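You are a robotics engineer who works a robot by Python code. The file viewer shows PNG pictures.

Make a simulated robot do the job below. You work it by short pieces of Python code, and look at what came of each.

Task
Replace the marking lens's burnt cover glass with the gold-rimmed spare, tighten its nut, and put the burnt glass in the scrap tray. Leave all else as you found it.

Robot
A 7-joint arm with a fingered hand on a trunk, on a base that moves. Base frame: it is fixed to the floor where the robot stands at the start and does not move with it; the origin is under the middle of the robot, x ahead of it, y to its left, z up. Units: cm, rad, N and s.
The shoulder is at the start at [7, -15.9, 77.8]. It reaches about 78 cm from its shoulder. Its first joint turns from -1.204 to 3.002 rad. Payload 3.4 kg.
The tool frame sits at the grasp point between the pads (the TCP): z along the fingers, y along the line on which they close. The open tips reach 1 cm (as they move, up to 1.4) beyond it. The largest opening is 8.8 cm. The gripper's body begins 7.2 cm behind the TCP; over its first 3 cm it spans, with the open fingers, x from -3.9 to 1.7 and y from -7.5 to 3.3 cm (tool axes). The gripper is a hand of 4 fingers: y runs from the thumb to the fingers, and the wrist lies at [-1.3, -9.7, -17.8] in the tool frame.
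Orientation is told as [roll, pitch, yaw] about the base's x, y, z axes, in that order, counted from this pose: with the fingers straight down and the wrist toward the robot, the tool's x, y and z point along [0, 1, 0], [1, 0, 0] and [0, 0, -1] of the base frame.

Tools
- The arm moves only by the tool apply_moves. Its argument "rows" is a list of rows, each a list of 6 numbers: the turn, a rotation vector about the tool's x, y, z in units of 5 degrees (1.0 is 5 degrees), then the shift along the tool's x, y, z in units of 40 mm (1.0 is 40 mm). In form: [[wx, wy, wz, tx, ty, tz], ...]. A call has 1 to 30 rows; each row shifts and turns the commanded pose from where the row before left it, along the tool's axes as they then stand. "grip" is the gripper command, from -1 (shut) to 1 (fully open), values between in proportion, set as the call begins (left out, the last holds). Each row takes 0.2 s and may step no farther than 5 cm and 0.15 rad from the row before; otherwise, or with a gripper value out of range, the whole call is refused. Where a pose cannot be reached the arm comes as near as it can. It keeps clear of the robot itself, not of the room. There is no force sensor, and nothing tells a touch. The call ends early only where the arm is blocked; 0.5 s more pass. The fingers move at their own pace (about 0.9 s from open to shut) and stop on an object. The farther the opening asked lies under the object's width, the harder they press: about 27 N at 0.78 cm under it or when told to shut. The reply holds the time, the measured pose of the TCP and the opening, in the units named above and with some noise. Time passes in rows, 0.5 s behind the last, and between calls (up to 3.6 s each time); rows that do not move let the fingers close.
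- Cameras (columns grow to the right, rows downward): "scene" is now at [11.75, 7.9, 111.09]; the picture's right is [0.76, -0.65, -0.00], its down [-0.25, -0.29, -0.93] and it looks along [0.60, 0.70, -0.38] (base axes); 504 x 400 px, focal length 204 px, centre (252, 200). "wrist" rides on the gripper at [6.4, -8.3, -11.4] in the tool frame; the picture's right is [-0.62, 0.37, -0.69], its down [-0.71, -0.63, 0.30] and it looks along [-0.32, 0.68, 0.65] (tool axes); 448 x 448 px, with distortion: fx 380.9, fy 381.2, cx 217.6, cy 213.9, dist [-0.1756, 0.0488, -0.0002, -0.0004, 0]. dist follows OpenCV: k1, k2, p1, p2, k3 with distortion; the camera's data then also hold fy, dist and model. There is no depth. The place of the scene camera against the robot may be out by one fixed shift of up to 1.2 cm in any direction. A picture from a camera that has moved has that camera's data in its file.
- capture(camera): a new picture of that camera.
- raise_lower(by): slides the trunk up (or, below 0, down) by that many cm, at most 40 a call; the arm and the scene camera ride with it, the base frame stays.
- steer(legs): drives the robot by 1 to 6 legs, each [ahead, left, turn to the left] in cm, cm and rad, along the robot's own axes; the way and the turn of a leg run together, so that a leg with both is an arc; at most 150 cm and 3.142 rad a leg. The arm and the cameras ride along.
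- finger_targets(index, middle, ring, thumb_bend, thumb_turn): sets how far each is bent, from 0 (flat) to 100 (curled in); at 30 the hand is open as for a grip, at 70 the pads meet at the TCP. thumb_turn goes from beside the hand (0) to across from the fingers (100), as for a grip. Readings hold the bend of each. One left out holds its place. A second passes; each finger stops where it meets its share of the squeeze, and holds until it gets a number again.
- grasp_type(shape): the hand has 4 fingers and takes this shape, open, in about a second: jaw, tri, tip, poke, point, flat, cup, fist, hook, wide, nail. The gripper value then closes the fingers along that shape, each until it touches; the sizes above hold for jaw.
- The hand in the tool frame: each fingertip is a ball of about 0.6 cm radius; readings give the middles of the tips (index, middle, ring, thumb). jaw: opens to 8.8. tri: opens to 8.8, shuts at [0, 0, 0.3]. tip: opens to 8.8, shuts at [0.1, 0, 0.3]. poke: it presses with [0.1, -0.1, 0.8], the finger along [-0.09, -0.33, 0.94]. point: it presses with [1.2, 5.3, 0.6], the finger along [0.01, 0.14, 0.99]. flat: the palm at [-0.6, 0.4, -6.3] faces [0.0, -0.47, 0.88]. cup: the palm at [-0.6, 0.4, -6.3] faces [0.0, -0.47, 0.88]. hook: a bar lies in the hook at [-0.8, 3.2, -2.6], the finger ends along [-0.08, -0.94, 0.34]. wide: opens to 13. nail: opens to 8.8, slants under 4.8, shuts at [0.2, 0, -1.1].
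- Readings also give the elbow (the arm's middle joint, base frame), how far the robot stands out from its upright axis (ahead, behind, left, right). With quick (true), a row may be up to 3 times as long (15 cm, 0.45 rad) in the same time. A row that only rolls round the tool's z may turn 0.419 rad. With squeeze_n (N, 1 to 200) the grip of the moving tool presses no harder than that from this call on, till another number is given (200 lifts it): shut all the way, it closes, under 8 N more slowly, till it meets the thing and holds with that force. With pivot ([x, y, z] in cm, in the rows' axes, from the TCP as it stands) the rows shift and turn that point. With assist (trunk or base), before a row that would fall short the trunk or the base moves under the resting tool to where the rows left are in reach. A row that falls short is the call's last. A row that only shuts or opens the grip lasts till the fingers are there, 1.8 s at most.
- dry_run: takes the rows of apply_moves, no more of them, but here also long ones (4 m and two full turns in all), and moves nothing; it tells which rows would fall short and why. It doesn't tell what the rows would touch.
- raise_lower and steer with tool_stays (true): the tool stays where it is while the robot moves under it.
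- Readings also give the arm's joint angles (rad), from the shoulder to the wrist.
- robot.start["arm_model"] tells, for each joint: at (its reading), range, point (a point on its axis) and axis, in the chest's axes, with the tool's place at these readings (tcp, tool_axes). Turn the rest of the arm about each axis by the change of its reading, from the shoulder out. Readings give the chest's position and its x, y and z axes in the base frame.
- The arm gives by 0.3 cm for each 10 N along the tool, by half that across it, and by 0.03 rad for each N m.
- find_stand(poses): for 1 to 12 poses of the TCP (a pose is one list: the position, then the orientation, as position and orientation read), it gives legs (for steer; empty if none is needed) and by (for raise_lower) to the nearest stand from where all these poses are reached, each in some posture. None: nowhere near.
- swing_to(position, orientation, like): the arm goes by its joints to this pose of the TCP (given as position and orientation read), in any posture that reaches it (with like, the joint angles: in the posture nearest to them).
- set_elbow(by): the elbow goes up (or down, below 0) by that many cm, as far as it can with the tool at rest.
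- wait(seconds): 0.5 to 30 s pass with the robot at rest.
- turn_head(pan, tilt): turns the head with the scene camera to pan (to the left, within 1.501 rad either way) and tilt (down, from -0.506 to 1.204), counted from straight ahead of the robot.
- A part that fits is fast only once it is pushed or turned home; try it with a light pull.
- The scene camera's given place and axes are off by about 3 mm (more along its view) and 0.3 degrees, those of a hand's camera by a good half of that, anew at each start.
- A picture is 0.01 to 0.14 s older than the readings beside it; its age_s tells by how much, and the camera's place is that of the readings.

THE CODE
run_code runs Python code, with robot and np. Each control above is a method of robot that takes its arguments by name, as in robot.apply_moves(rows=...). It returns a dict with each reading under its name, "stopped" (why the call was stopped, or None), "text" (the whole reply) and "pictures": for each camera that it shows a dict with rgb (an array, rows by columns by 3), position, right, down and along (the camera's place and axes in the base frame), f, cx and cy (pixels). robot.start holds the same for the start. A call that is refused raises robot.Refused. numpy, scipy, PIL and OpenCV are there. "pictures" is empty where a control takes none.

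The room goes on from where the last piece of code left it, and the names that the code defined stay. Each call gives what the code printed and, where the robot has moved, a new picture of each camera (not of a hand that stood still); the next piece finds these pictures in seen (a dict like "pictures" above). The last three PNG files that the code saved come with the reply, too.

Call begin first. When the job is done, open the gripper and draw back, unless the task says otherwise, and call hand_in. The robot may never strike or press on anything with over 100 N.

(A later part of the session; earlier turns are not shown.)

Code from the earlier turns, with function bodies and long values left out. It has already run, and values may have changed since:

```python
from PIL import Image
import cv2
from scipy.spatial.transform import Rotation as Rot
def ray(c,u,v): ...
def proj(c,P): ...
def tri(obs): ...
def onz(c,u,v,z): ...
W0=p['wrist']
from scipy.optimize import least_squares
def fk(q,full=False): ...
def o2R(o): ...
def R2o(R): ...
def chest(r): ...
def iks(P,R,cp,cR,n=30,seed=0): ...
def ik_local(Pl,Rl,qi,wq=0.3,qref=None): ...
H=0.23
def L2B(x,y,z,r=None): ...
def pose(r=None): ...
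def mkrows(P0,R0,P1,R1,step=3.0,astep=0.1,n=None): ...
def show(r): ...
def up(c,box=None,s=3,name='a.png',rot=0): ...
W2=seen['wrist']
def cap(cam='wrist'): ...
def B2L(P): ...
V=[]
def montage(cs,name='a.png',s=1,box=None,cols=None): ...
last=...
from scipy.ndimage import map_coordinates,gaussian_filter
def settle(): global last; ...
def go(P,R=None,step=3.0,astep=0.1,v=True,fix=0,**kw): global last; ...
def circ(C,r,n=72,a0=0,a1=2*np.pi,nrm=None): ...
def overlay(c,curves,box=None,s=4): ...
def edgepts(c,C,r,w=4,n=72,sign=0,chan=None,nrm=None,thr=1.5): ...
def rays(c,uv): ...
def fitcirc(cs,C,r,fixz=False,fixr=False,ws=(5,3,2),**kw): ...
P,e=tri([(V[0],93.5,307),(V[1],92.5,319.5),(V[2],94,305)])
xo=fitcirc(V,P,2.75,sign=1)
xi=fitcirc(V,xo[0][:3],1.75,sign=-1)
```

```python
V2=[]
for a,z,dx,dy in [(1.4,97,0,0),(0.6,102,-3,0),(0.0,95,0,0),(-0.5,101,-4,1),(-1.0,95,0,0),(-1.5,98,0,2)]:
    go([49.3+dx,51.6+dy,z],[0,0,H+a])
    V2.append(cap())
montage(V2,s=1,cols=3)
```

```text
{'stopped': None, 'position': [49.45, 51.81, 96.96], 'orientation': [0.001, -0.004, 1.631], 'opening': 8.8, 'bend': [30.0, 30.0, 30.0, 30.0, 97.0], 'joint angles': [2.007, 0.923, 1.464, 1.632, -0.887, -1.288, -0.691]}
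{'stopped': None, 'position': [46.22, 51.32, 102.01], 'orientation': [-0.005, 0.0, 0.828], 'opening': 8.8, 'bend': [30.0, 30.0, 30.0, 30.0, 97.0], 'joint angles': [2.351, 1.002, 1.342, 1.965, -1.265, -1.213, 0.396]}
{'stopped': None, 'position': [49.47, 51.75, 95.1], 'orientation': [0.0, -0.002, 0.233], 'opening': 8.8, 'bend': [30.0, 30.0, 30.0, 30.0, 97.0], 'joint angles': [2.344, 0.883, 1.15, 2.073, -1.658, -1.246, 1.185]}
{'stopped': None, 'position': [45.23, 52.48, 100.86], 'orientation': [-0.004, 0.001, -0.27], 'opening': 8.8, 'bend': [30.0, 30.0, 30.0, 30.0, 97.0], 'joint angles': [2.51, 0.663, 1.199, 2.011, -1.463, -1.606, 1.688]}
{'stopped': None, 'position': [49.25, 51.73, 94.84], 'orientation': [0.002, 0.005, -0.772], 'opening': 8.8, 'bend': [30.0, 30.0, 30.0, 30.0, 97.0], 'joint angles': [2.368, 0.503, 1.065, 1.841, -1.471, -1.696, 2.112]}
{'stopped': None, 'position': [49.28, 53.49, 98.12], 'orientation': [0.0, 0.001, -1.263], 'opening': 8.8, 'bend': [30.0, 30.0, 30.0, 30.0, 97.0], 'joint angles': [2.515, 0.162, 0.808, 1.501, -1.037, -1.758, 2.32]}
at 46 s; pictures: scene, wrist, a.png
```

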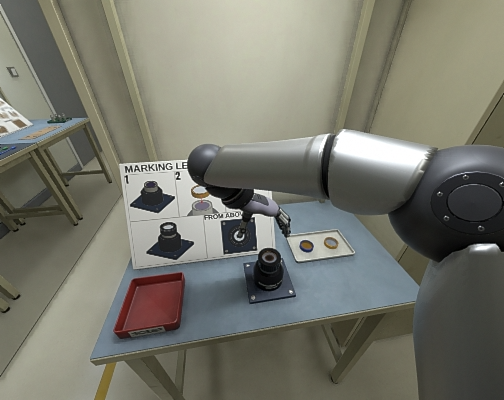

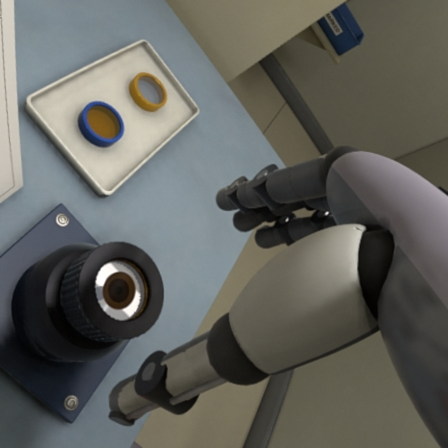

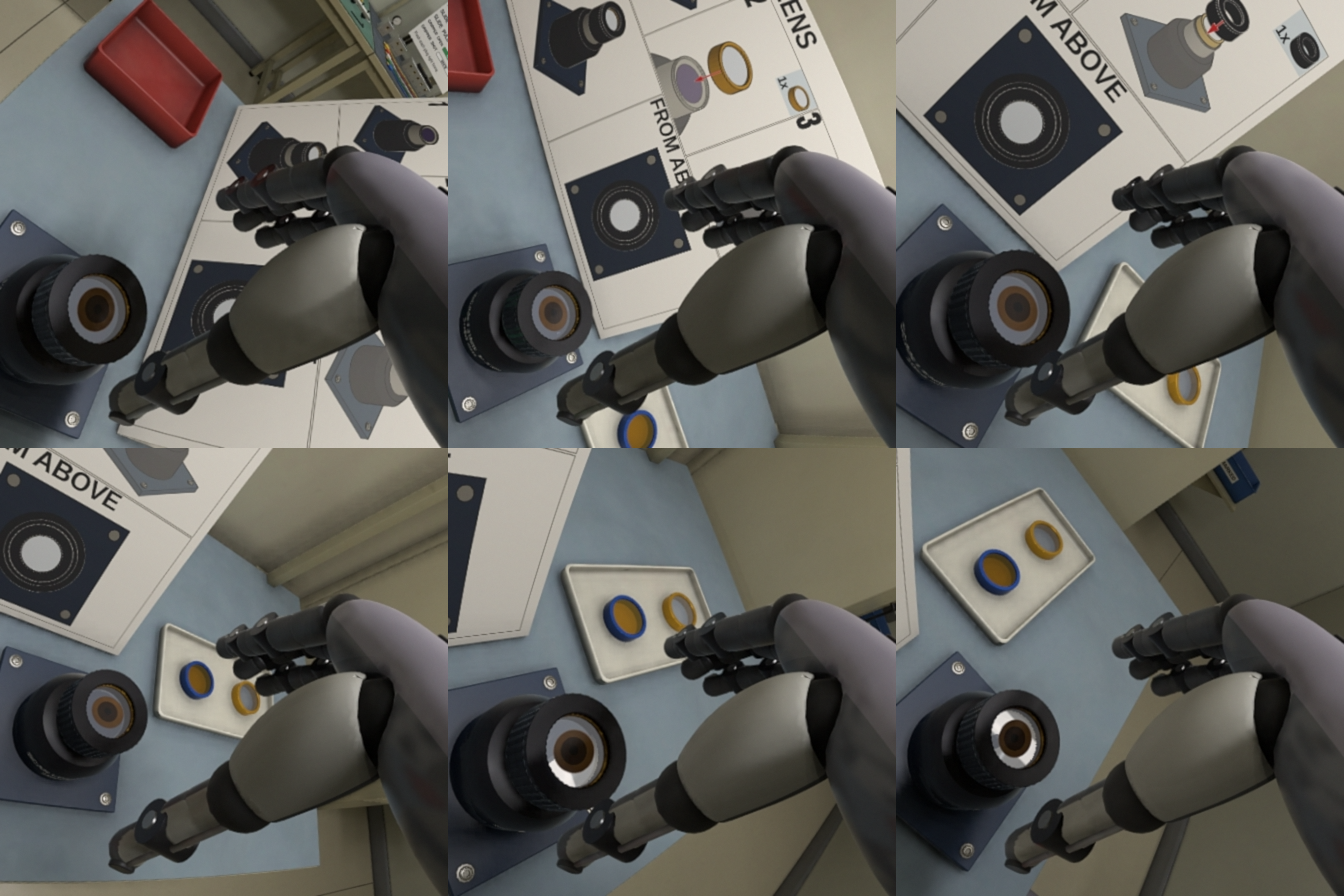

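```python
ALL=V+V2
F={}
F['sBL']=tri([(V2[0],18,228),(V2[2],944-896,224),(V2[3],16,662-448)])[0]
F['sBR']=tri([(V2[1],572-448,358),(V2[4],550-448,683-448),(V2[5],958-896,668-448)])[0]
F['sFR']=tri([(V2[2],970-896,431),(V2[3],105,799-448),(V2[5],966-896,850-448)])[0]
print(F)
print(tri([(V2[0],18,228),(V2[2],944-896,224),(V2[3],16,662-448),(V2[1],540-448,257)]))
print(tri([(V2[0],72,419),(V2[1],572-448,358),(V2[4],550-448,683-448),(V2[5],958-896,668-448)]))
print(tri([(V2[1],468-448,404),(V2[2],970-896,431),(V2[3],105,799-448),(V2[5],966-896,850-448)]))
print(tri([(V2[2],1018-896,200),(V2[3],65,614-448),(V2[1],599-448,269)]))
print(tri([(V2[2],1104-896,129),(V2[3],117,536-448),(V2[4],465-448,493-448)]))
print(tri([(V2[2],940-896,117),(V2[1],576-448,188)]))
print(tri([(V2[2],1026-896,36),(V2[1],653-448,159)]))
```

```text
{'sBL': array([46.816, 55.913, 88.475]), 'sBR': array([55.309, 47.874, 80.723]), 'sFR': array([44.113, 52.167, 89.213])}
(array([47.017, 55.713, 89.201]), [5.63, 1.84, 3.28, 1.22])
(array([55.31 , 47.807, 80.577]), [0.14, 0.1, 0.07, 0.08])
(array([44.236, 49.423, 85.164]), [3.28, 1.95, 1.56, 6.68])
(array([58.403, 56.169, 82.224]), [0.07, 0.07, 0.01])
(array([62.523, 57.15 , 89.874]), [0.13, 0.22, 0.12])
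(array([56.161, 64.4  , 82.599]), [0.06, 0.06])
(array([60.643, 65.52 , 89.72 ]), [0.02, 0.02])
at 46 s; pictures: none, as the robot has not moved
```

```python
for c,u,v in [(V2[0],18,228),(V2[0],72,419),(V2[2],48,224),(V2[3],16,214),(V2[1],92,257),(V2[1],20,404),(V2[2],74,431),(V2[3],105,351),(V2[5],70,402),(V2[5],62,220)]:
    print(onz(c,u,v,80.6))
```

```text
[43.029 55.021 80.6  ]
[55.162 47.748 80.6  ]
[52.796 57.624 80.6  ]
[52.79  57.498 80.6  ]
[52.819 57.582 80.6  ]
[45.499 45.545 80.6  ]
[45.583 45.44  80.6  ]
[45.571 45.475 80.6  ]
[43.219 55.044 80.6  ]
[55.34  47.734 80.6  ]
at 46 s; pictures: none, as the robot has not moved
```

```python
FE={'sFL':([43.1,55.03,80.6],.55,'b'),'sBR':([55.3,47.8,80.6],.55,'b'),'sBL':([52.8,57.57,80.6],.55,'b'),'sFR':([45.55,45.48,80.6],.55,'b'),
 'd1':([58.403,56.169,82.224],.45,'b'),'d2':([62.523,57.15,89.874],.45,'b'),'d3':([56.161,64.4,82.599],.45,'b'),'d4':([60.643,65.52,89.72],.45,'b'),'burn':([49.23,51.55,89.05],.72,'d')}
def blob(c,P,r,kind):
    uv=proj(c,P)[0];dist=np.linalg.norm(np.array(P)-c['position']);rp=r*381/dist;w=int(rp*1.5+3)
    if (np.array(P)-c['position'])@c['along']<0:return None
    u,v=int(round(uv[0])),int(round(uv[1]))
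    if min(u,v)<w or max(u,v)>447-w:return None
    pa=c['rgb'][v-w:v+w+1,u-w:u+w+1].astype(float)
    from scipy import ndimage as ni
    if kind=='b':
        g=gaussian_filter(pa[...,0]-0.5*pa[...,2],0.6);bg=np.median(np.r_[g[0],g[-1],g[:,0],g[:,-1]]);hi=np.percentile(g,88)
        if hi-bg<12:return None
        m=ni.binary_fill_holes(g>bg+(hi-bg)*.45)
    else:
        w=int(rp*2.2);pa=c['rgb'][v-w:v+w+1,u-w:u+w+1].astype(float)
        g=gaussian_filter((pa[...,0]-pa[...,2])/(pa.sum(2)+10),0.8);m=ni.binary_fill_holes(g>0.07)
        m=ni.binary_opening(m,iterations=3)
    lab,n=ni.label(m);l=lab[w,w]
    if l==0:return None
    mm=lab==l
    if mm[0].any() or mm[-1].any() or mm[:,0].any() or mm[:,-1].any():return None
    cy,cx=ni.center_of_mass(mm)
    return np.array([u-w+cx,v-w+cy]),mm.sum()/(np.pi*rp*rp)
OBS=[]
for i,c in enumerate(ALL):
    for k,(P,r_,kind) in FE.items():
        b=blob(c,P,r_,kind)
        if b is not None: OBS.append((i,k,b[0]));print(i,k,b[0],round(b[1],2),b[0]-proj(c,P)[0])
```

```text
0 sBL [ 32.166 228.483] 1.1 [-1.256 -1.636]
0 sFR [ 53.863 419.063] 1.34 [-0.774 -0.609]
0 d1 [103.287 205.863] 0.95 [-0.121 -1.03 ]
0 d2 [179.846 141.404] 1.03 [-1.93  -0.578]
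0 d3 [ 28.821 129.747] 1.1 [-0.755 -0.234]
0 d4 [104.339  54.669] 1.19 [-2.271 -0.478]
0 burn [ 91.107 306.861] 2.61 [-2.191 -0.443]
1 sBR [ 83.321 255.164] 1.05 [-3.583 -0.826]
1 sFR [113.007 375.188] 1.13 [-2.365 -1.28 ]
1 d2 [11.902 81.616] 1.12 [-4.653 -1.085]
1 burn [ 88.298 319.163] 2.57 [-3.914 -0.39 ]
2 sBR [103.943 381.892] 1.21 [-1.445 -1.928]
2 d1 [160.928 291.024] 1.05 [-1.227  0.878]
2 d3 [155.625 200.625] 0.45 [-1.704  2.137]
2 burn [ 91.315 304.679] 2.49 [-3.249 -0.306]
3 sFL [ 17.135 228.218] 1.12 [-1.633 -0.475]
3 sBR [ 71.845 419.021] 1.3 [-1.996 -0.473]
3 burn [ 95.457 309.118] 2.58 [-5.227  1.054]
4 sBR [123.077 357.452] 1.09 [-0.883 -1.686]
4 sBL [ 91.495 256.178] 1.04 [-0.302 -0.905]
4 sFR [ 20.365 403.581] 1.43 [-0.317 -1.123]
4 d1 [150.5 269. ] 0.98 [-0.53   0.165]
4 d2 [230.172 242.828] 0.91 [-2.069  0.403]
4 d3 [126.407 189.111] 0.92 [-0.989  1.001]
4 d4 [202.742 159.742] 0.95 [-2.097  0.583]
4 burn [104.483 313.007] 2.47 [-2.046 -0.393]
5 sBL [ 47.925 222.89 ] 1.05 [-0.548 -1.7  ]
5 sFR [ 73.341 430.718] 1.29 [ 0.063 -0.264]
5 d1 [123.358 199.4  ] 0.96 [ 0.451 -0.838]
5 d2 [207.856 129.729] 1.02 [-1.512 -0.382]
5 d3 [ 44.384 116.366] 1.1 [-0.271 -0.076]
5 d4 [128.789  35.268] 1.24 [-1.331 -0.378]
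5 burn [121.062 308.147] 2.45 [-0.998  0.138]
6 sBL [ 15.197 212.985] 1.19 [-0.116 -0.436]
6 sFR [104.814 350.771] 1.09 [-0.086 -0.415]
6 d1 [ 64.754 165.942] 0.97 [ 0.463 -0.228]
6 d2 [113.89  87.  ] 1.06 [-1.097  0.989]
6 d4 [13.252 31.802] 1.43 [-0.317  2.143]
6 burn [107.299 263.816] 2.37 [-0.451  0.513]
7 sFL [ 16.566 424.379] 1.44 [-2.233 -2.019]
7 sBR [101.313 234.469] 0.98 [-1.057 -1.521]
7 d2 [16.855 44.832] 1.18 [-1.801 -1.955]
7 burn [125.82  302.912] 2.36 [-0.021 -1.707]
8 sFL [ 71.    402.361] 1.3 [-0.054 -0.747]
8 sBR [ 61.714 219.895] 1.05 [ 0.099 -0.839]
8 burn [118.829 290.088] 2.35 [ 1.063 -1.522]
at 46 s; pictures: none, as the robot has not moved
```

```python
def corr(c,m):
    Rc=np.stack([c['right'],c['down'],c['along']],1)
    U,_,Vt=np.linalg.svd(Rc);Rc=U@Vt
    d=dict(c);d['position']=np.array(c['position'])+Rc@m[:3]
    R2=Rc@Rot.from_rotvec(m[3:6]).as_matrix();d['right'],d['down'],d['along']=R2.T
    return d
keys=list(FE)
def res(x,per=True):
    m=x[:6];Ps=x[6:6+3*len(keys)].reshape(-1,3);pv=x[6+3*len(keys):].reshape(-1,6)
    cs=[corr(c,m+pv[i]*per) for i,c in enumerate(ALL)]
    o=[(proj(cs[i],Ps[keys.index(k)])[0]-uv)/0.35 for i,k,uv in OBS]
    return np.r_[np.concatenate(o),m[:3]/0.2,m[3:]/0.004,(pv/np.array([.04,.04,.04,.002,.002,.002])).ravel()]
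x0=np.r_[np.zeros(6),np.concatenate([FE[k][0] for k in keys]),np.zeros(6*len(ALL))]
s=least_squares(res,x0,loss='soft_l1')
MC=s.x[:6];print('mount',MC)
for k,P in zip(keys,s.x[6:].reshape(-1,3)):print(k,P)
print(s.x[6+3*len(keys):].reshape(-1,6))
print(np.std(s.fun[:2*len(OBS)])*.35)
Ps=s.x[6:6+3*len(keys)].reshape(-1,3);print('plate centre',Ps[:4].mean(0))
ALLc=[corr(c,MC+pv) for c,pv in zip(ALL,s.x[6+3*len(keys):].reshape(-1,6))]
xo=fitcirc(ALLc,[49.25,51.6,89.2],2.93,sign=0,ws=(3,2,1.5));print(xo)
```

```text
mount [ 0.269  0.062  0.214  0.     0.    -0.001]
sFL [43.277 54.999 81.374]
sBR [55.122 47.948 81.384]
sBL [52.725 57.404 81.336]
sFR [45.656 45.557 81.361]
d1 [58.352 55.965 82.727]
d2 [62.364 56.974 90.089]
d3 [56.341 64.146 82.677]
d4 [60.345 65.128 90.073]
burn [49.194 51.464 89.5  ]
[[-0.002  0.023  0.03  -0.001 -0.     0.   ]
 [ 0.089 -0.002  0.008 -0.     0.002 -0.   ]
 [-0.001  0.007 -0.009  0.     0.    -0.   ]
 [ 0.034 -0.046  0.01   0.001  0.002  0.001]
 [ 0.003  0.014 -0.022 -0.001 -0.    -0.001]
 [-0.017  0.006  0.011 -0.001 -0.    -0.   ]
 [-0.01  -0.024 -0.002  0.003 -0.001 -0.   ]
 [-0.002  0.017 -0.024 -0.    -0.    -0.   ]
 [-0.041 -0.006  0.004  0.    -0.002  0.001]]
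0.11230510849155394
plate centre [49.195 51.477 81.364]
(array([49.218, 51.569, 89.607,  2.969]), 0.03281594833348045, 231)
at 46 s; pictures: none, as the robot has not moved
```

```python
def cap(cam='wrist'):
    r=robot.capture(camera=cam)
    c=dict(r['pictures'][cam]);c['tcp']=pose();c['tips']=last['fingertips']
    return corr(c,MC) if cam=='wrist' else c
AXY=np.array([49.195,51.47])
def ball(c,P,r=0.6,n=24):
    d=np.array(P)-c['position'];d/=np.linalg.norm(d);a=np.cross(d,[0,0,1.]);a/=np.linalg.norm(a);b=np.cross(d,a)
    t=np.linspace(0,2*np.pi,n,endpoint=False);return P+r*(np.cos(t)[:,None]*a+np.sin(t)[:,None]*b)
def tipcurves(c,tips=None):
    P,R=c['tcp'];return np.concatenate([ball(c,P+R@np.array(t)) for t in (tips or c.get('tips') or last['fingertips'])])
def ac(z,r,**k):return circ([*AXY,z],r,**k)
ims=[overlay(ALLc[i],[ac(89.75,2.9),ac(89.75,1.88),ac(87.5,2.95),ac(86,2.45),tipcurves(ALLc[i])],(0,170,280,448),3) for i in (5,3)]
montage(ims)
```

```text
at 46 s; pictures: a.png
```

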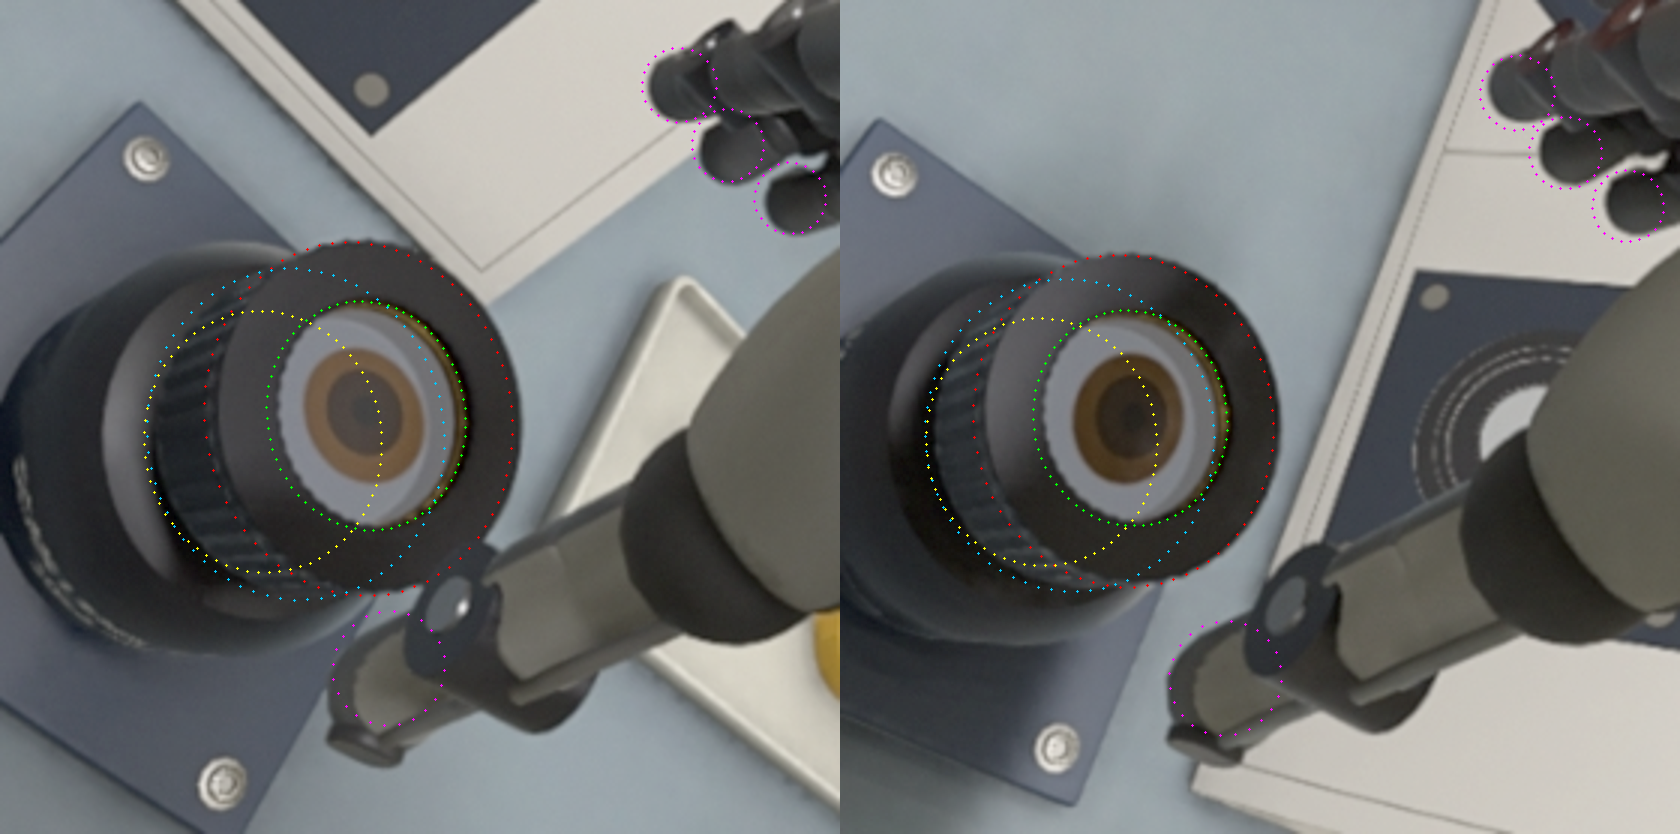

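```python
xo=fitcirc(ALLc,[*AXY,89.95],2.8,sign=0,ws=(2,1.5,1.5));print(xo)
xi=fitcirc(ALLc,[*AXY,89.95],1.8,sign=0,ws=(1.5,1.2,1.2));print(xi)
for c in V2:
    P,R=c['tcp'];print(R.T@(c['position']-P),R.T@c['along'],R.T@c['right'])
ims=[overlay(ALLc[i],[circ(xo[0][:3],xo[0][3]),circ(xi[0][:3],xi[0][3]),ac(87.7,2.85),ac(86.2,2.35)],(0,230,200,400),4) for i in (5,3,7,8)]
montage(ims,cols=2)
```

```text
(array([49.188, 51.475, 90.124,  2.835]), 0.010803348788762435, 607)
(array([49.192, 51.477, 89.912,  1.768]), 0.01470880537114927, 563)
[  6.496  -8.48  -11.268] [-0.324  0.683  0.655] [-0.619  0.369 -0.693]
[  6.508  -8.227 -11.283] [-0.324  0.685  0.653] [-0.619  0.368 -0.694]
[  6.423  -8.505 -11.287] [-0.324  0.684  0.654] [-0.622  0.367 -0.691]
[  6.28   -8.537 -11.267] [-0.324  0.683  0.654] [-0.622  0.367 -0.692]
[  6.434  -8.28  -11.376] [-0.323  0.684  0.654] [-0.62   0.369 -0.693]
[  6.308  -8.468 -11.342] [-0.325  0.684  0.653] [-0.621  0.366 -0.693]
at 46 s; pictures: a.png
```

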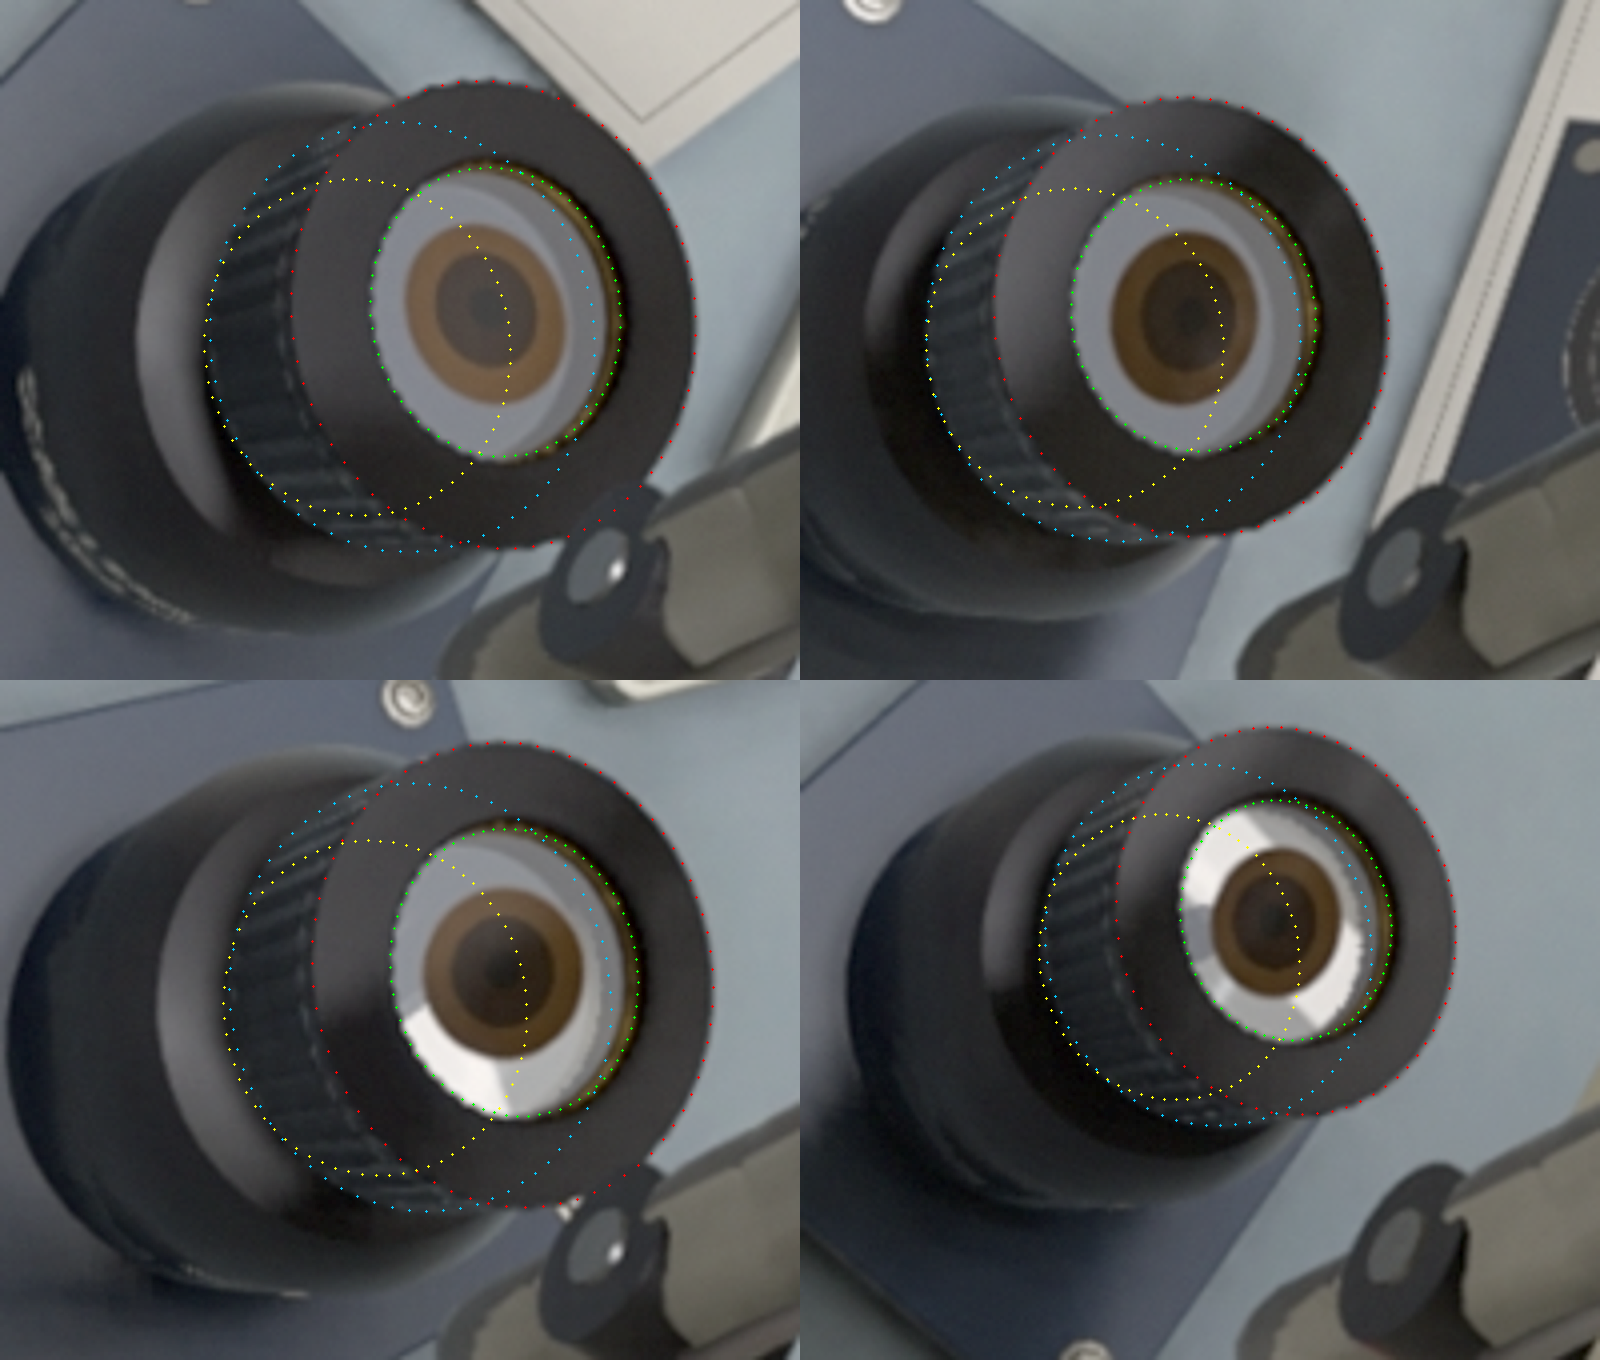

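```python
AXY=np.array([49.19,51.475])
CT=[]  # camera in tool samples
for c in V2:
    P,R=c['tcp'];Rc=np.stack([c['right'],c['down'],c['along']],1);CT.append((R.T@(c['position']-P),R.T@Rc))
def camtool():
    return np.mean([a for a,b in CT],0),Rot.from_matrix(np.array([b for a,b in CT])).mean().as_matrix()
def cap(cam='wrist',learn=True):
    r=robot.capture(camera=cam)
    c=dict(r['pictures'][cam]);c['tips']=last['fingertips']
    if cam!='wrist': c['tcp']=pose();return c
    P,R=pose();Rc=Rot.from_matrix(np.stack([c['right'],c['down'],c['along']],1)).as_matrix()
    if learn and (not CT or np.abs(CT[-1][0]-R.T@(c['position']-P)).max()>0.02):CT.append((R.T@(c['position']-P),R.T@Rc))
    t,Rct=camtool();Rt=Rc@Rct.T
    c['tcp']=(c['position']-Rt@t,Rt);c['read']=(P,R)
    return corr(c,MC)
def tp():return cap()['tcp']
def go(P,R=None,step=3.0,astep=0.1,v=True,fix=0,**kw):
    global last
    for it in range(1+fix):
        P0,R0=tp()
        if R is None:R=R0
        if np.shape(R)==(3,):R=o2R(R)
        if it and np.linalg.norm(P0-P)<0.03 and Rot.from_matrix(R0.T@R).magnitude()<0.003:break
        rows=mkrows(P0,R0,np.array(P,float),R,step,astep)
        st=None
        for i in range(0,len(rows),30):
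            last=robot.apply_moves(rows=rows[i:i+30],**kw);st=last['stopped']
            if st:print('STOPPED',st);break
        settle()
        if st:break
    if v:
        P1,R1=tp();print('at',P1,R2o(R1),'err',P1-P,'open',last['opening'],'q',last['joint angles'])
    return st
go([*AXY,100],[0,0,H])
last=robot.grasp_type(shape='tri');print(last['opening'],last['bend'],last['fingertips'])
G=[cap()]
for g in [0.6,0.3,0.0,-0.3]:
    last=robot.apply_moves(rows=[[0]*6]*3,grip=g);print(g,last['opening'],last['bend'],last['fingertips']);G.append(cap())
last=robot.apply_moves(rows=[[0]*6]*3,grip=1)
montage(G[1:],cols=2,s=1.5)
```

```text
at [ 49.28   51.597 100.047] [-0.002  0.004  0.225] err [0.09  0.122 0.047] open 8.8 q [2.634, 0.771, 0.942, 1.976, -1.412, -1.166, 1.079]
8.61 [31.0, 30.0, 93.0, 30.0, 97.0] [[0.76, 4.92, 0.16], [-0.82, 4.95, 0.34], [-2.09, -0.66, -4.42], [0.0, -4.96, 0.14]]
0.6 6.94 [38.0, 38.0, 95.0, 39.0, 98.0] [[0.66, 4.13, 0.33], [-0.7, 4.21, 0.21], [-2.08, -0.55, -4.67], [-0.02, -4.03, 0.26]]
0.3 5.65 [44.0, 44.0, 95.0, 44.0, 99.0] [[0.66, 3.5, 0.29], [-0.69, 3.44, 0.32], [-2.14, -0.65, -4.58], [0.01, -3.58, 0.28]]
0.0 4.27 [50.0, 51.0, 95.0, 50.0, 100.0] [[0.73, 2.77, 0.28], [-0.59, 2.81, 0.26], [-2.18, -0.55, -4.71], [0.08, -2.75, 0.18]]
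-0.3 3.02 [55.0, 56.0, 95.0, 56.0, 100.0] [[0.63, 2.25, 0.41], [-0.8, 2.12, 0.3], [-2.08, -0.62, -4.57], [0.01, -2.2, 0.21]]
at 62 s; pictures: scene, wrist, a.png
```

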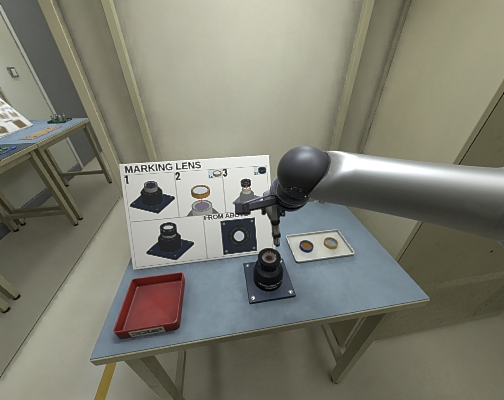

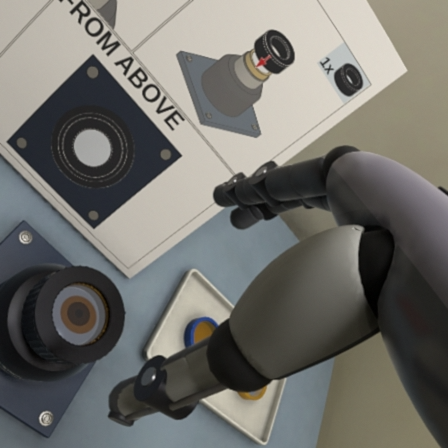

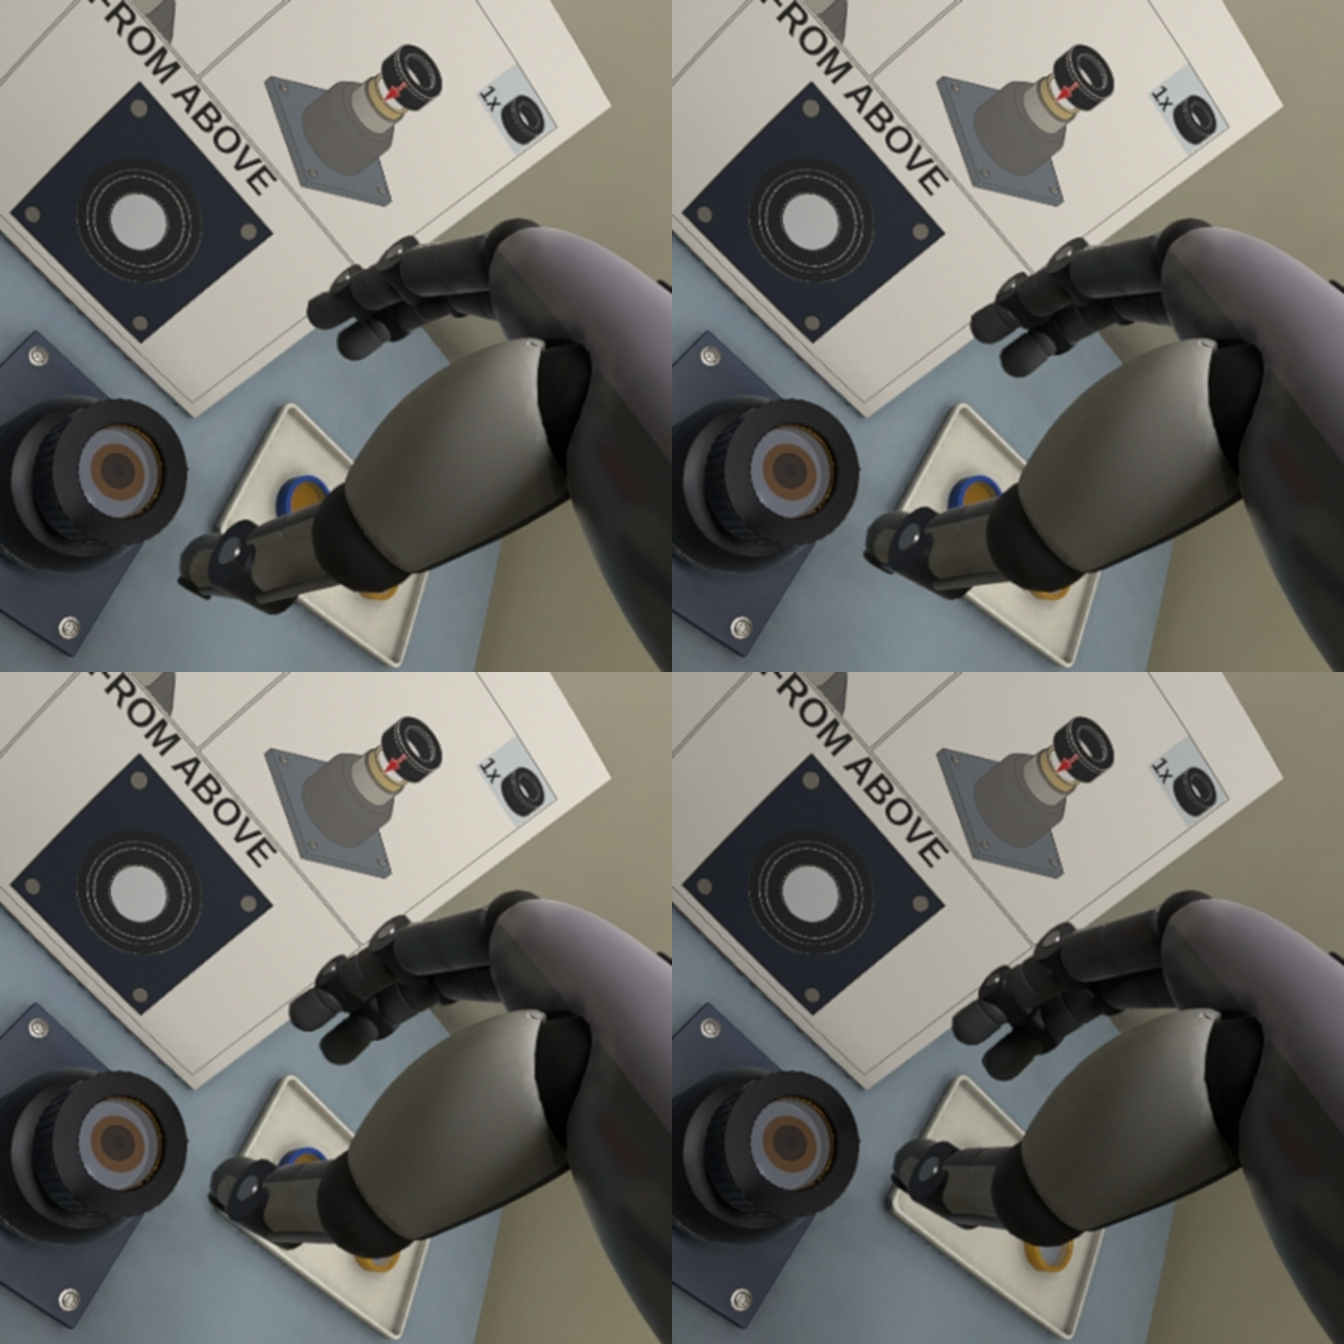

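```python
Pg,e=tri([(ALLc[8],147.5,91),(ALLc[7],231,163),(corr(W2,MC),142.5,293.5)]);print(Pg,e)
go([56,36,102],[0,0,H])
VG=[]
for a,z in [(0,90),(-0.8,90),(0.7,90)]:
    go([Pg[0],Pg[1],z],[0,0,H+a]);VG.append(cap())
montage(VG,s=2,box=(0,190,258,448))
```

```text
[63.968 31.233 81.244] [0.04, 0.04, 0.05]
at [ 56.022  36.077 102.161] [-0.    -0.006  0.227] err [0.022 0.077 0.161] open 8.13 q [2.665, 1.1, 0.869, 1.733, -1.419, -1.246, 0.539]
at [64.08  31.055 89.961] [-0.005  0.     0.239] err [ 0.112 -0.178 -0.039] open 8.13 q [2.367, 1.082, 0.752, 1.508, -1.429, -0.895, 0.335]
at [63.84  31.326 89.787] [ 0.001  0.005 -0.577] err [-0.128  0.093 -0.213] open 8.13 q [2.381, 0.864, 0.661, 1.55, -1.712, -1.196, 1.395]
at [63.968 31.125 89.841] [-0.005 -0.003  0.929] err [ 0.    -0.108 -0.159] open 8.13 q [2.114, 1.054, 0.998, 1.173, -0.874, -1.087, -0.761]
at 78 s; pictures: scene, wrist, a.png
```

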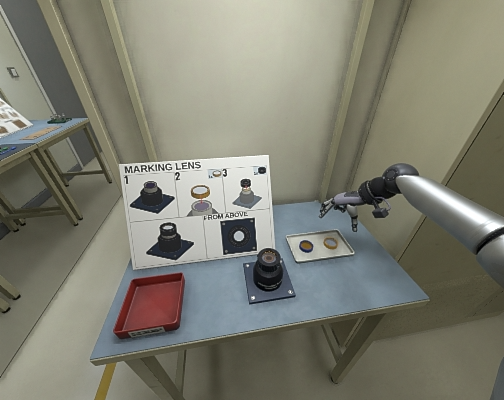

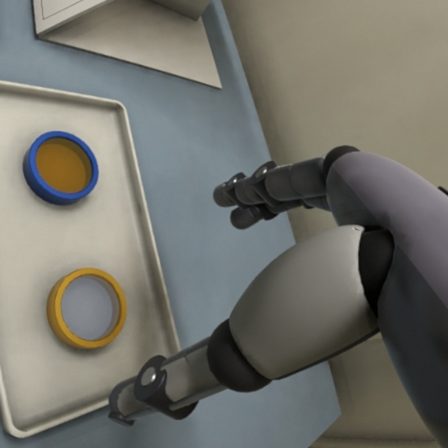

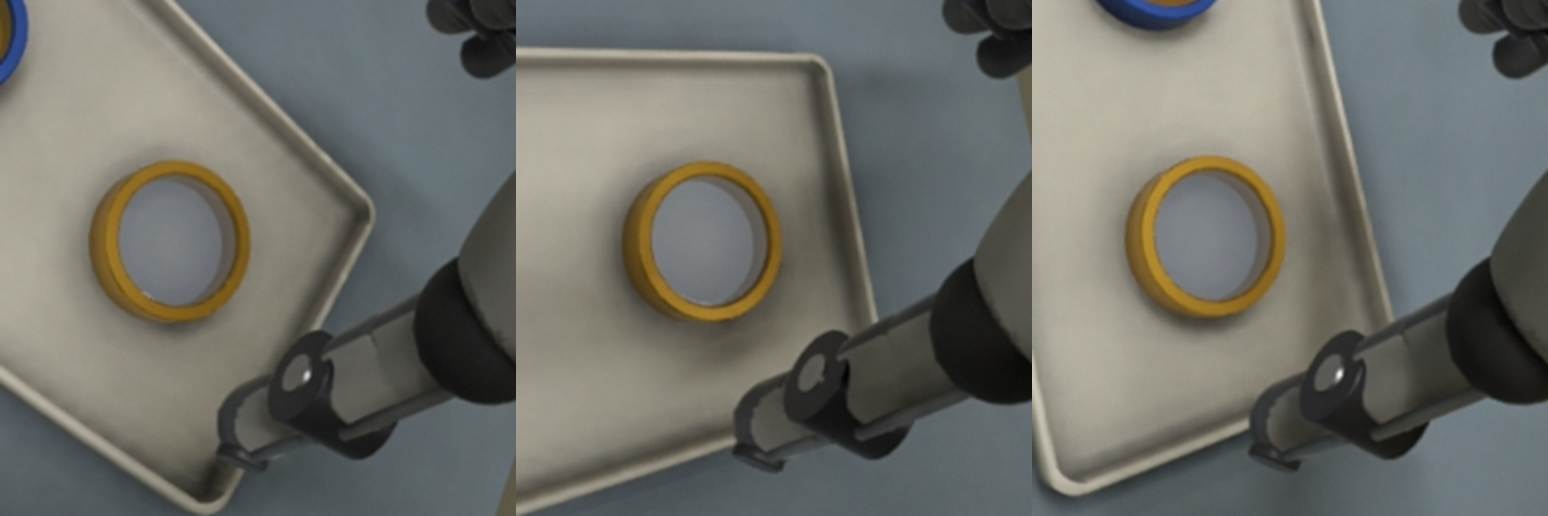

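```python
def fitcirc2(cs,C,r,side,**kw):
    # side=+1: far half only, -1: near half only, 0: all
    x=np.r_[C,r].astype(float);fixz=kw.pop('fixz',False);fixr=kw.pop('fixr',False);fixxy=kw.pop('fixxy',False);lim=kw.pop('lim',-0.1)
    for w in kw.pop('ws',(4,2.5,1.5)):
        D=[]
        for c in cs:
            d=rays(c,edgepts(c,x[:3],x[3],w,**kw));o=c['position']
            if len(d)==0:continue
            Q=o+d*((x[2]-o[2])/d[:,2])[:,None];h=(x[:2]-o[:2]);h/=np.linalg.norm(h)
            if side:d=d[side*((Q[:,:2]-x[:2])@h)/x[3]>lim]
            D.append((o,d))
        def f(y):
            res=[np.linalg.norm((o+d*((y[2]-o[2])/d[:,2])[:,None])[:,:2]-y[:2],axis=1)-y[3] for o,d in D]
            return np.r_[np.concatenate(res),(y[2]-C[2])*100*fixz,(y[3]-r)*100*fixr,(y[:2]-np.array(C[:2]))*100*fixxy]
        s=least_squares(f,x,loss='cauchy',f_scale=0.03);x=s.x
    return x,round(float(np.median(np.abs(s.fun))),3),len(s.fun)
gt=fitcirc2(VG,[Pg[0],Pg[1],81.7],2.1,1,chan=(1,0,-1),sign=-1);print(gt)
gb=fitcirc2(VG,[Pg[0],Pg[1],80.6],2.1,-1,chan=(1,0,-1),sign=-1,lim=0.1);print(gb)
gi=fitcirc2(VG,gt[0][:3],1.75,0,chan=(1,0,-1),sign=1);print(gi)
montage([overlay(c,[circ(x[0][:3],x[0][3],n=48) for x in (gt,gb,gi)],(35,255,145,365),5) for c in VG])
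print('plate corner',tri([(ALLc[5],46.5,203.5),(ALLc[0],29.5,211)]))
```

```text
(array([63.767, 31.159, 81.801,  2.166]), 0.028, 119)
(array([63.88 , 31.134, 80.128,  2.037]), 0.02, 78)
(array([63.773, 31.158, 81.762,  1.793]), 0.02, 204)
plate corner (array([52.3  , 58.397, 83.482]), [0.01, 0.01])
at 78 s; pictures: a.png
```

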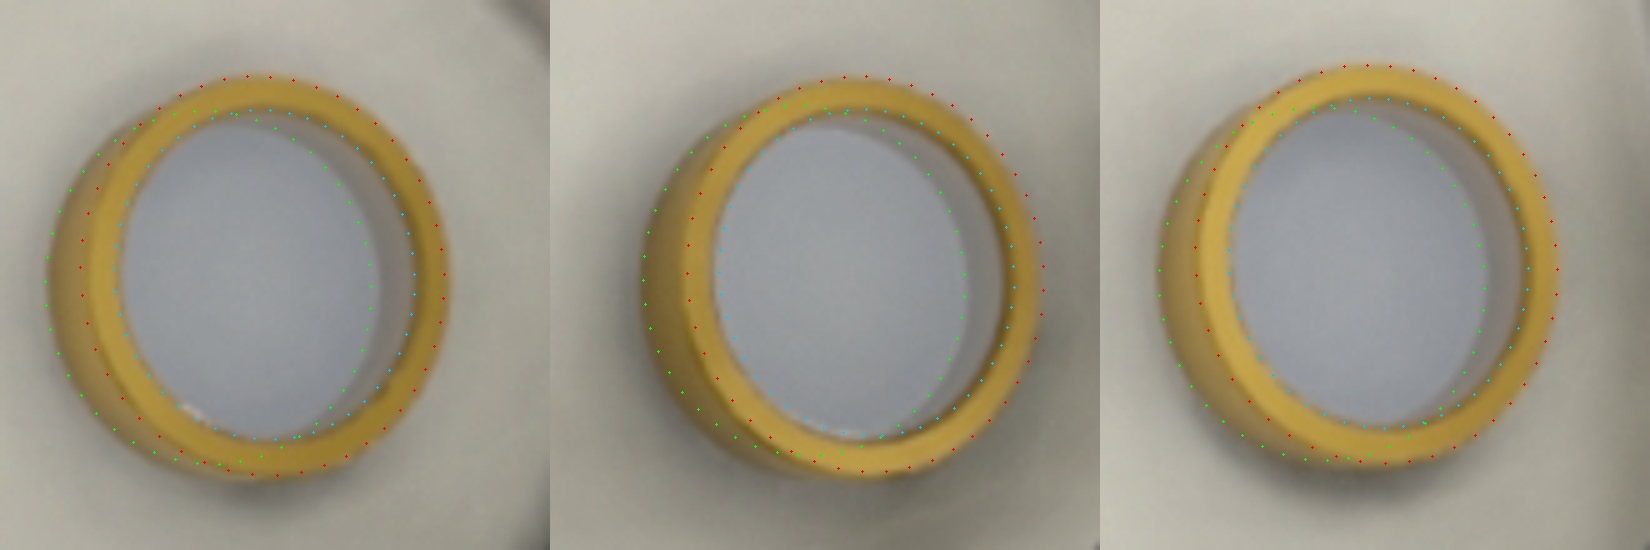

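```python
montage([VG[0],VG[1],VG[2],ALL[6]],s=2,cols=2)
W0c=corr(W0,MC)
print(tri([(W0c,188.5,278),(ALLc[6],319,417)]))
print(tri([(W0c,254,48),(VG[2],341,415)]))
```

```text
(array([47.726,  9.923, 80.034]), [0.02, 0.02])
(array([89.368, 21.355, 81.425]), [0.03, 0.03])
at 78 s; pictures: a.png
```

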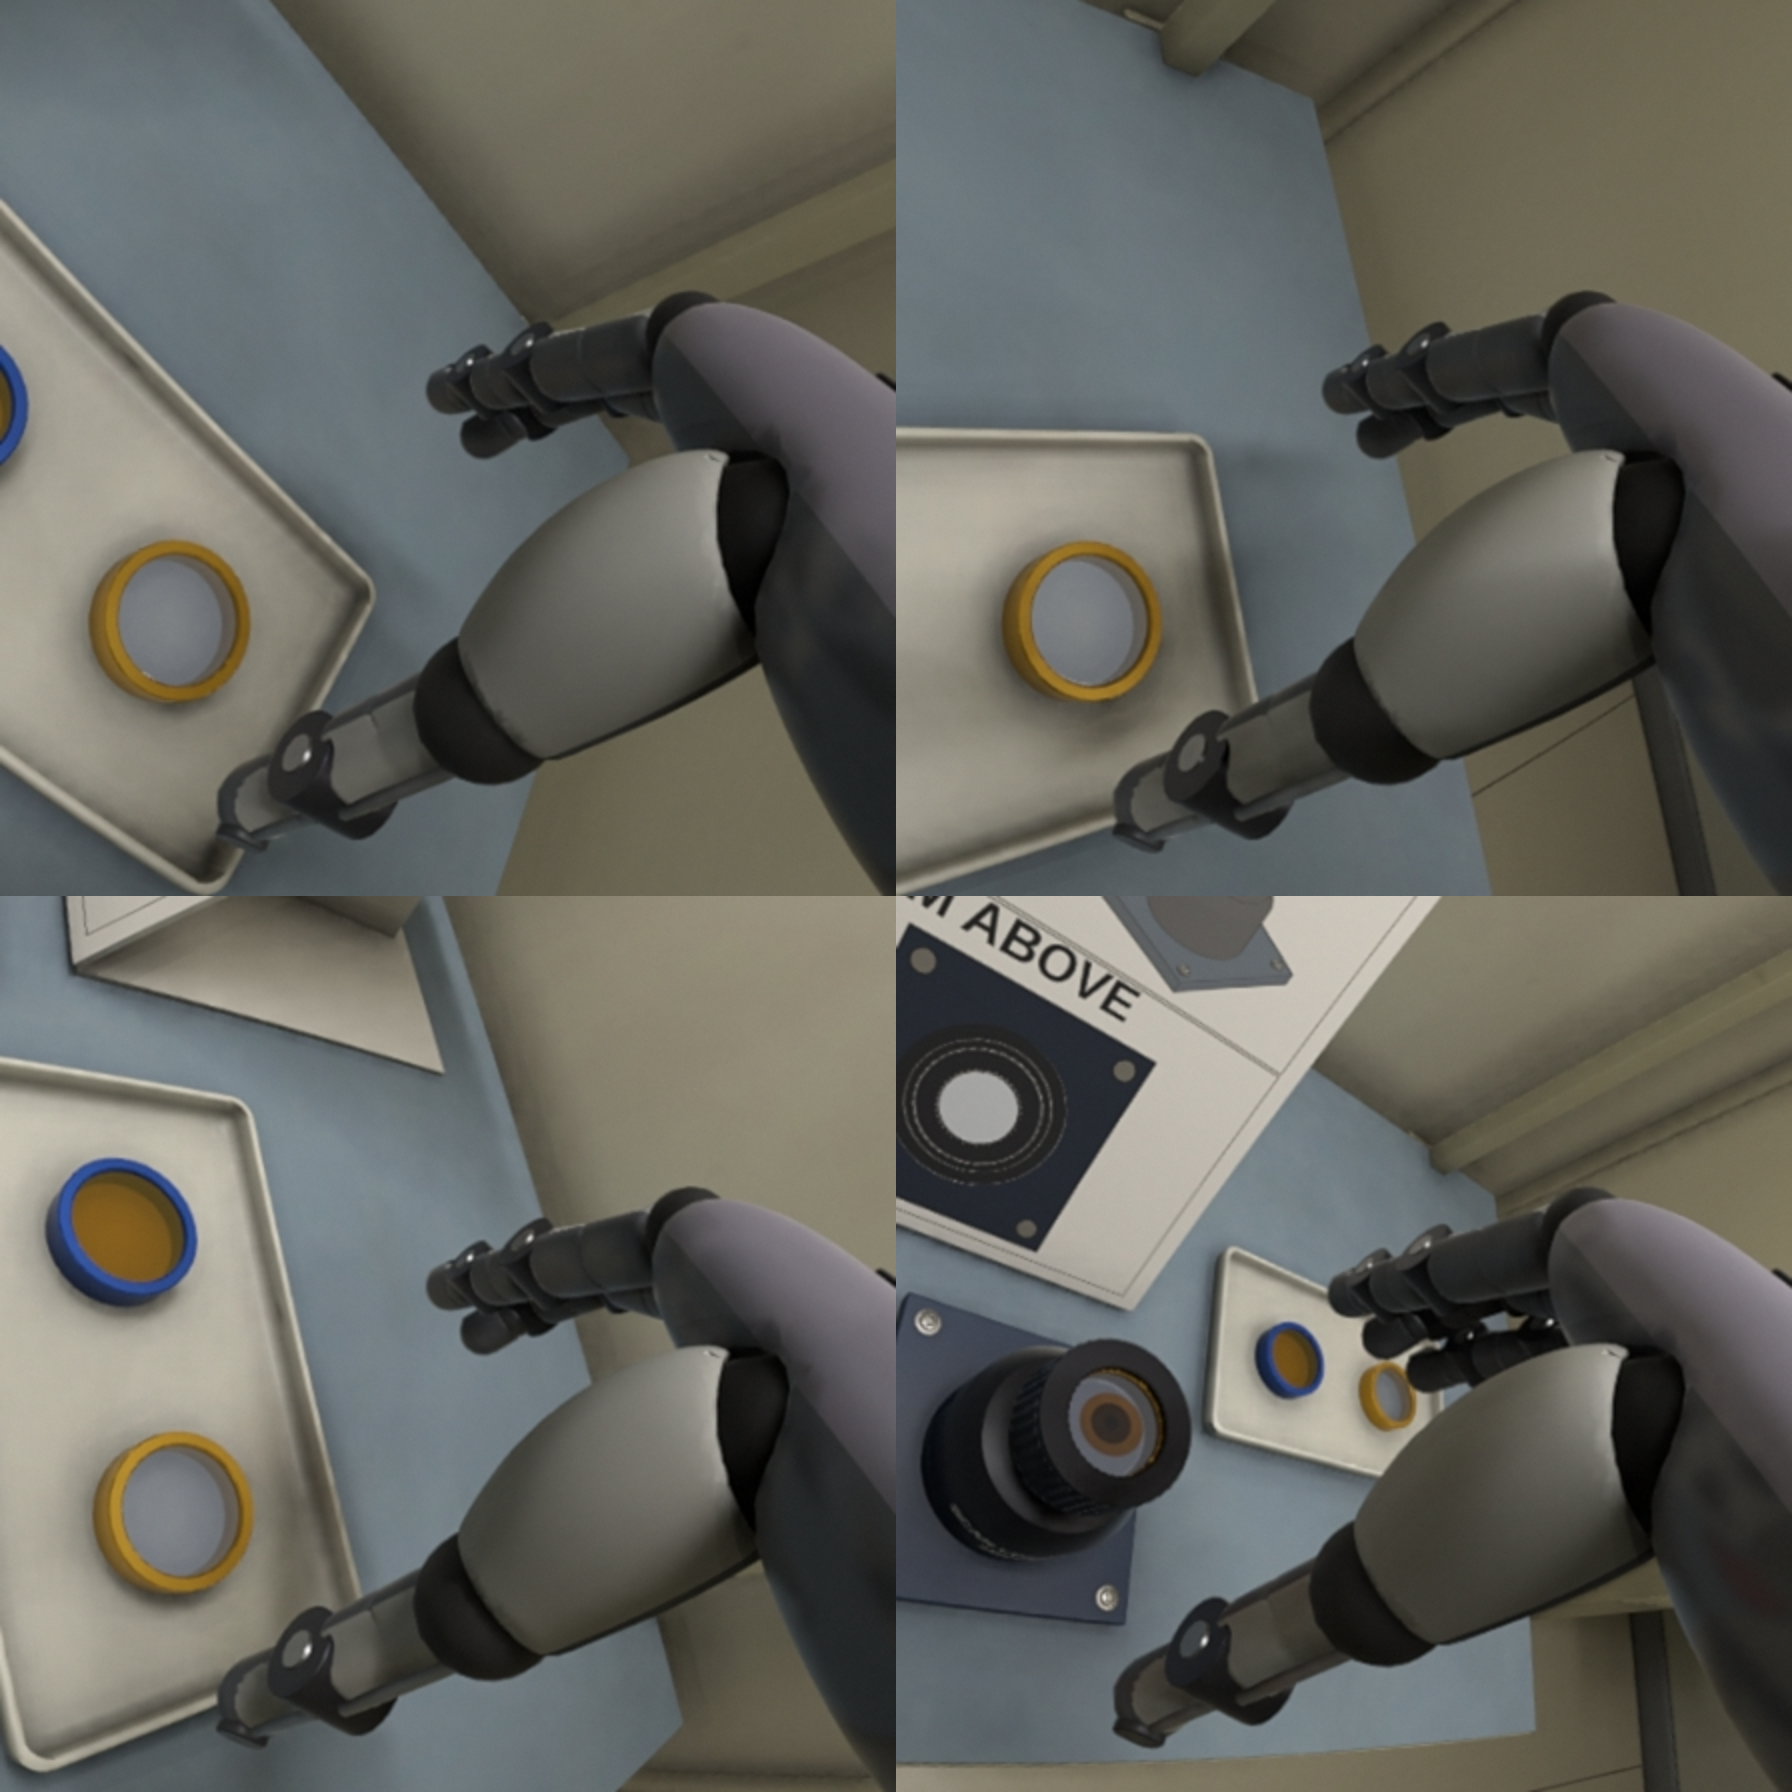

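```python
go([58,36,101],[0,0,H])
go([*AXY,99],[0,0,H-0.9])
go([*AXY,93],[0,0,H-0.9],fix=1)
go([*AXY,89.2],[0,0,H-0.9],step=1,fix=2)
c=cap();Image.fromarray(overlay(c,[ac(90.12,2.835),ac(87.7,2.85),tipcurves(c)],None,2)).save('a.png');print(camtool()[0],len(CT))
```

```text
at [ 58.029  36.103 101.255] [0.003 0.006 0.231] err [0.029 0.103 0.255] open 8.13 q [2.595, 1.054, 0.874, 1.649, -1.398, -1.204, 0.497]
at [49.053 51.268 98.811] [ 0.001 -0.001 -0.665] err [-0.137 -0.207 -0.189] open 8.13 q [2.608, 0.447, 0.895, 1.829, -1.325, -1.546, 1.922]
at [49.131 51.513 93.037] [ 0.003  0.002 -0.673] err [-0.059  0.038  0.037] open 8.13 q [2.524, 0.435, 0.846, 1.922, -1.403, -1.454, 2.061]
at [49.25 51.52 89.23] [ 0.006 -0.003 -0.663] err [0.06  0.045 0.03 ] open 8.18 q [2.466, 0.424, 0.806, 1.974, -1.477, -1.388, 2.149]
[  6.378  -8.394 -11.343] 21
at 95 s; pictures: scene, wrist, a.png
```

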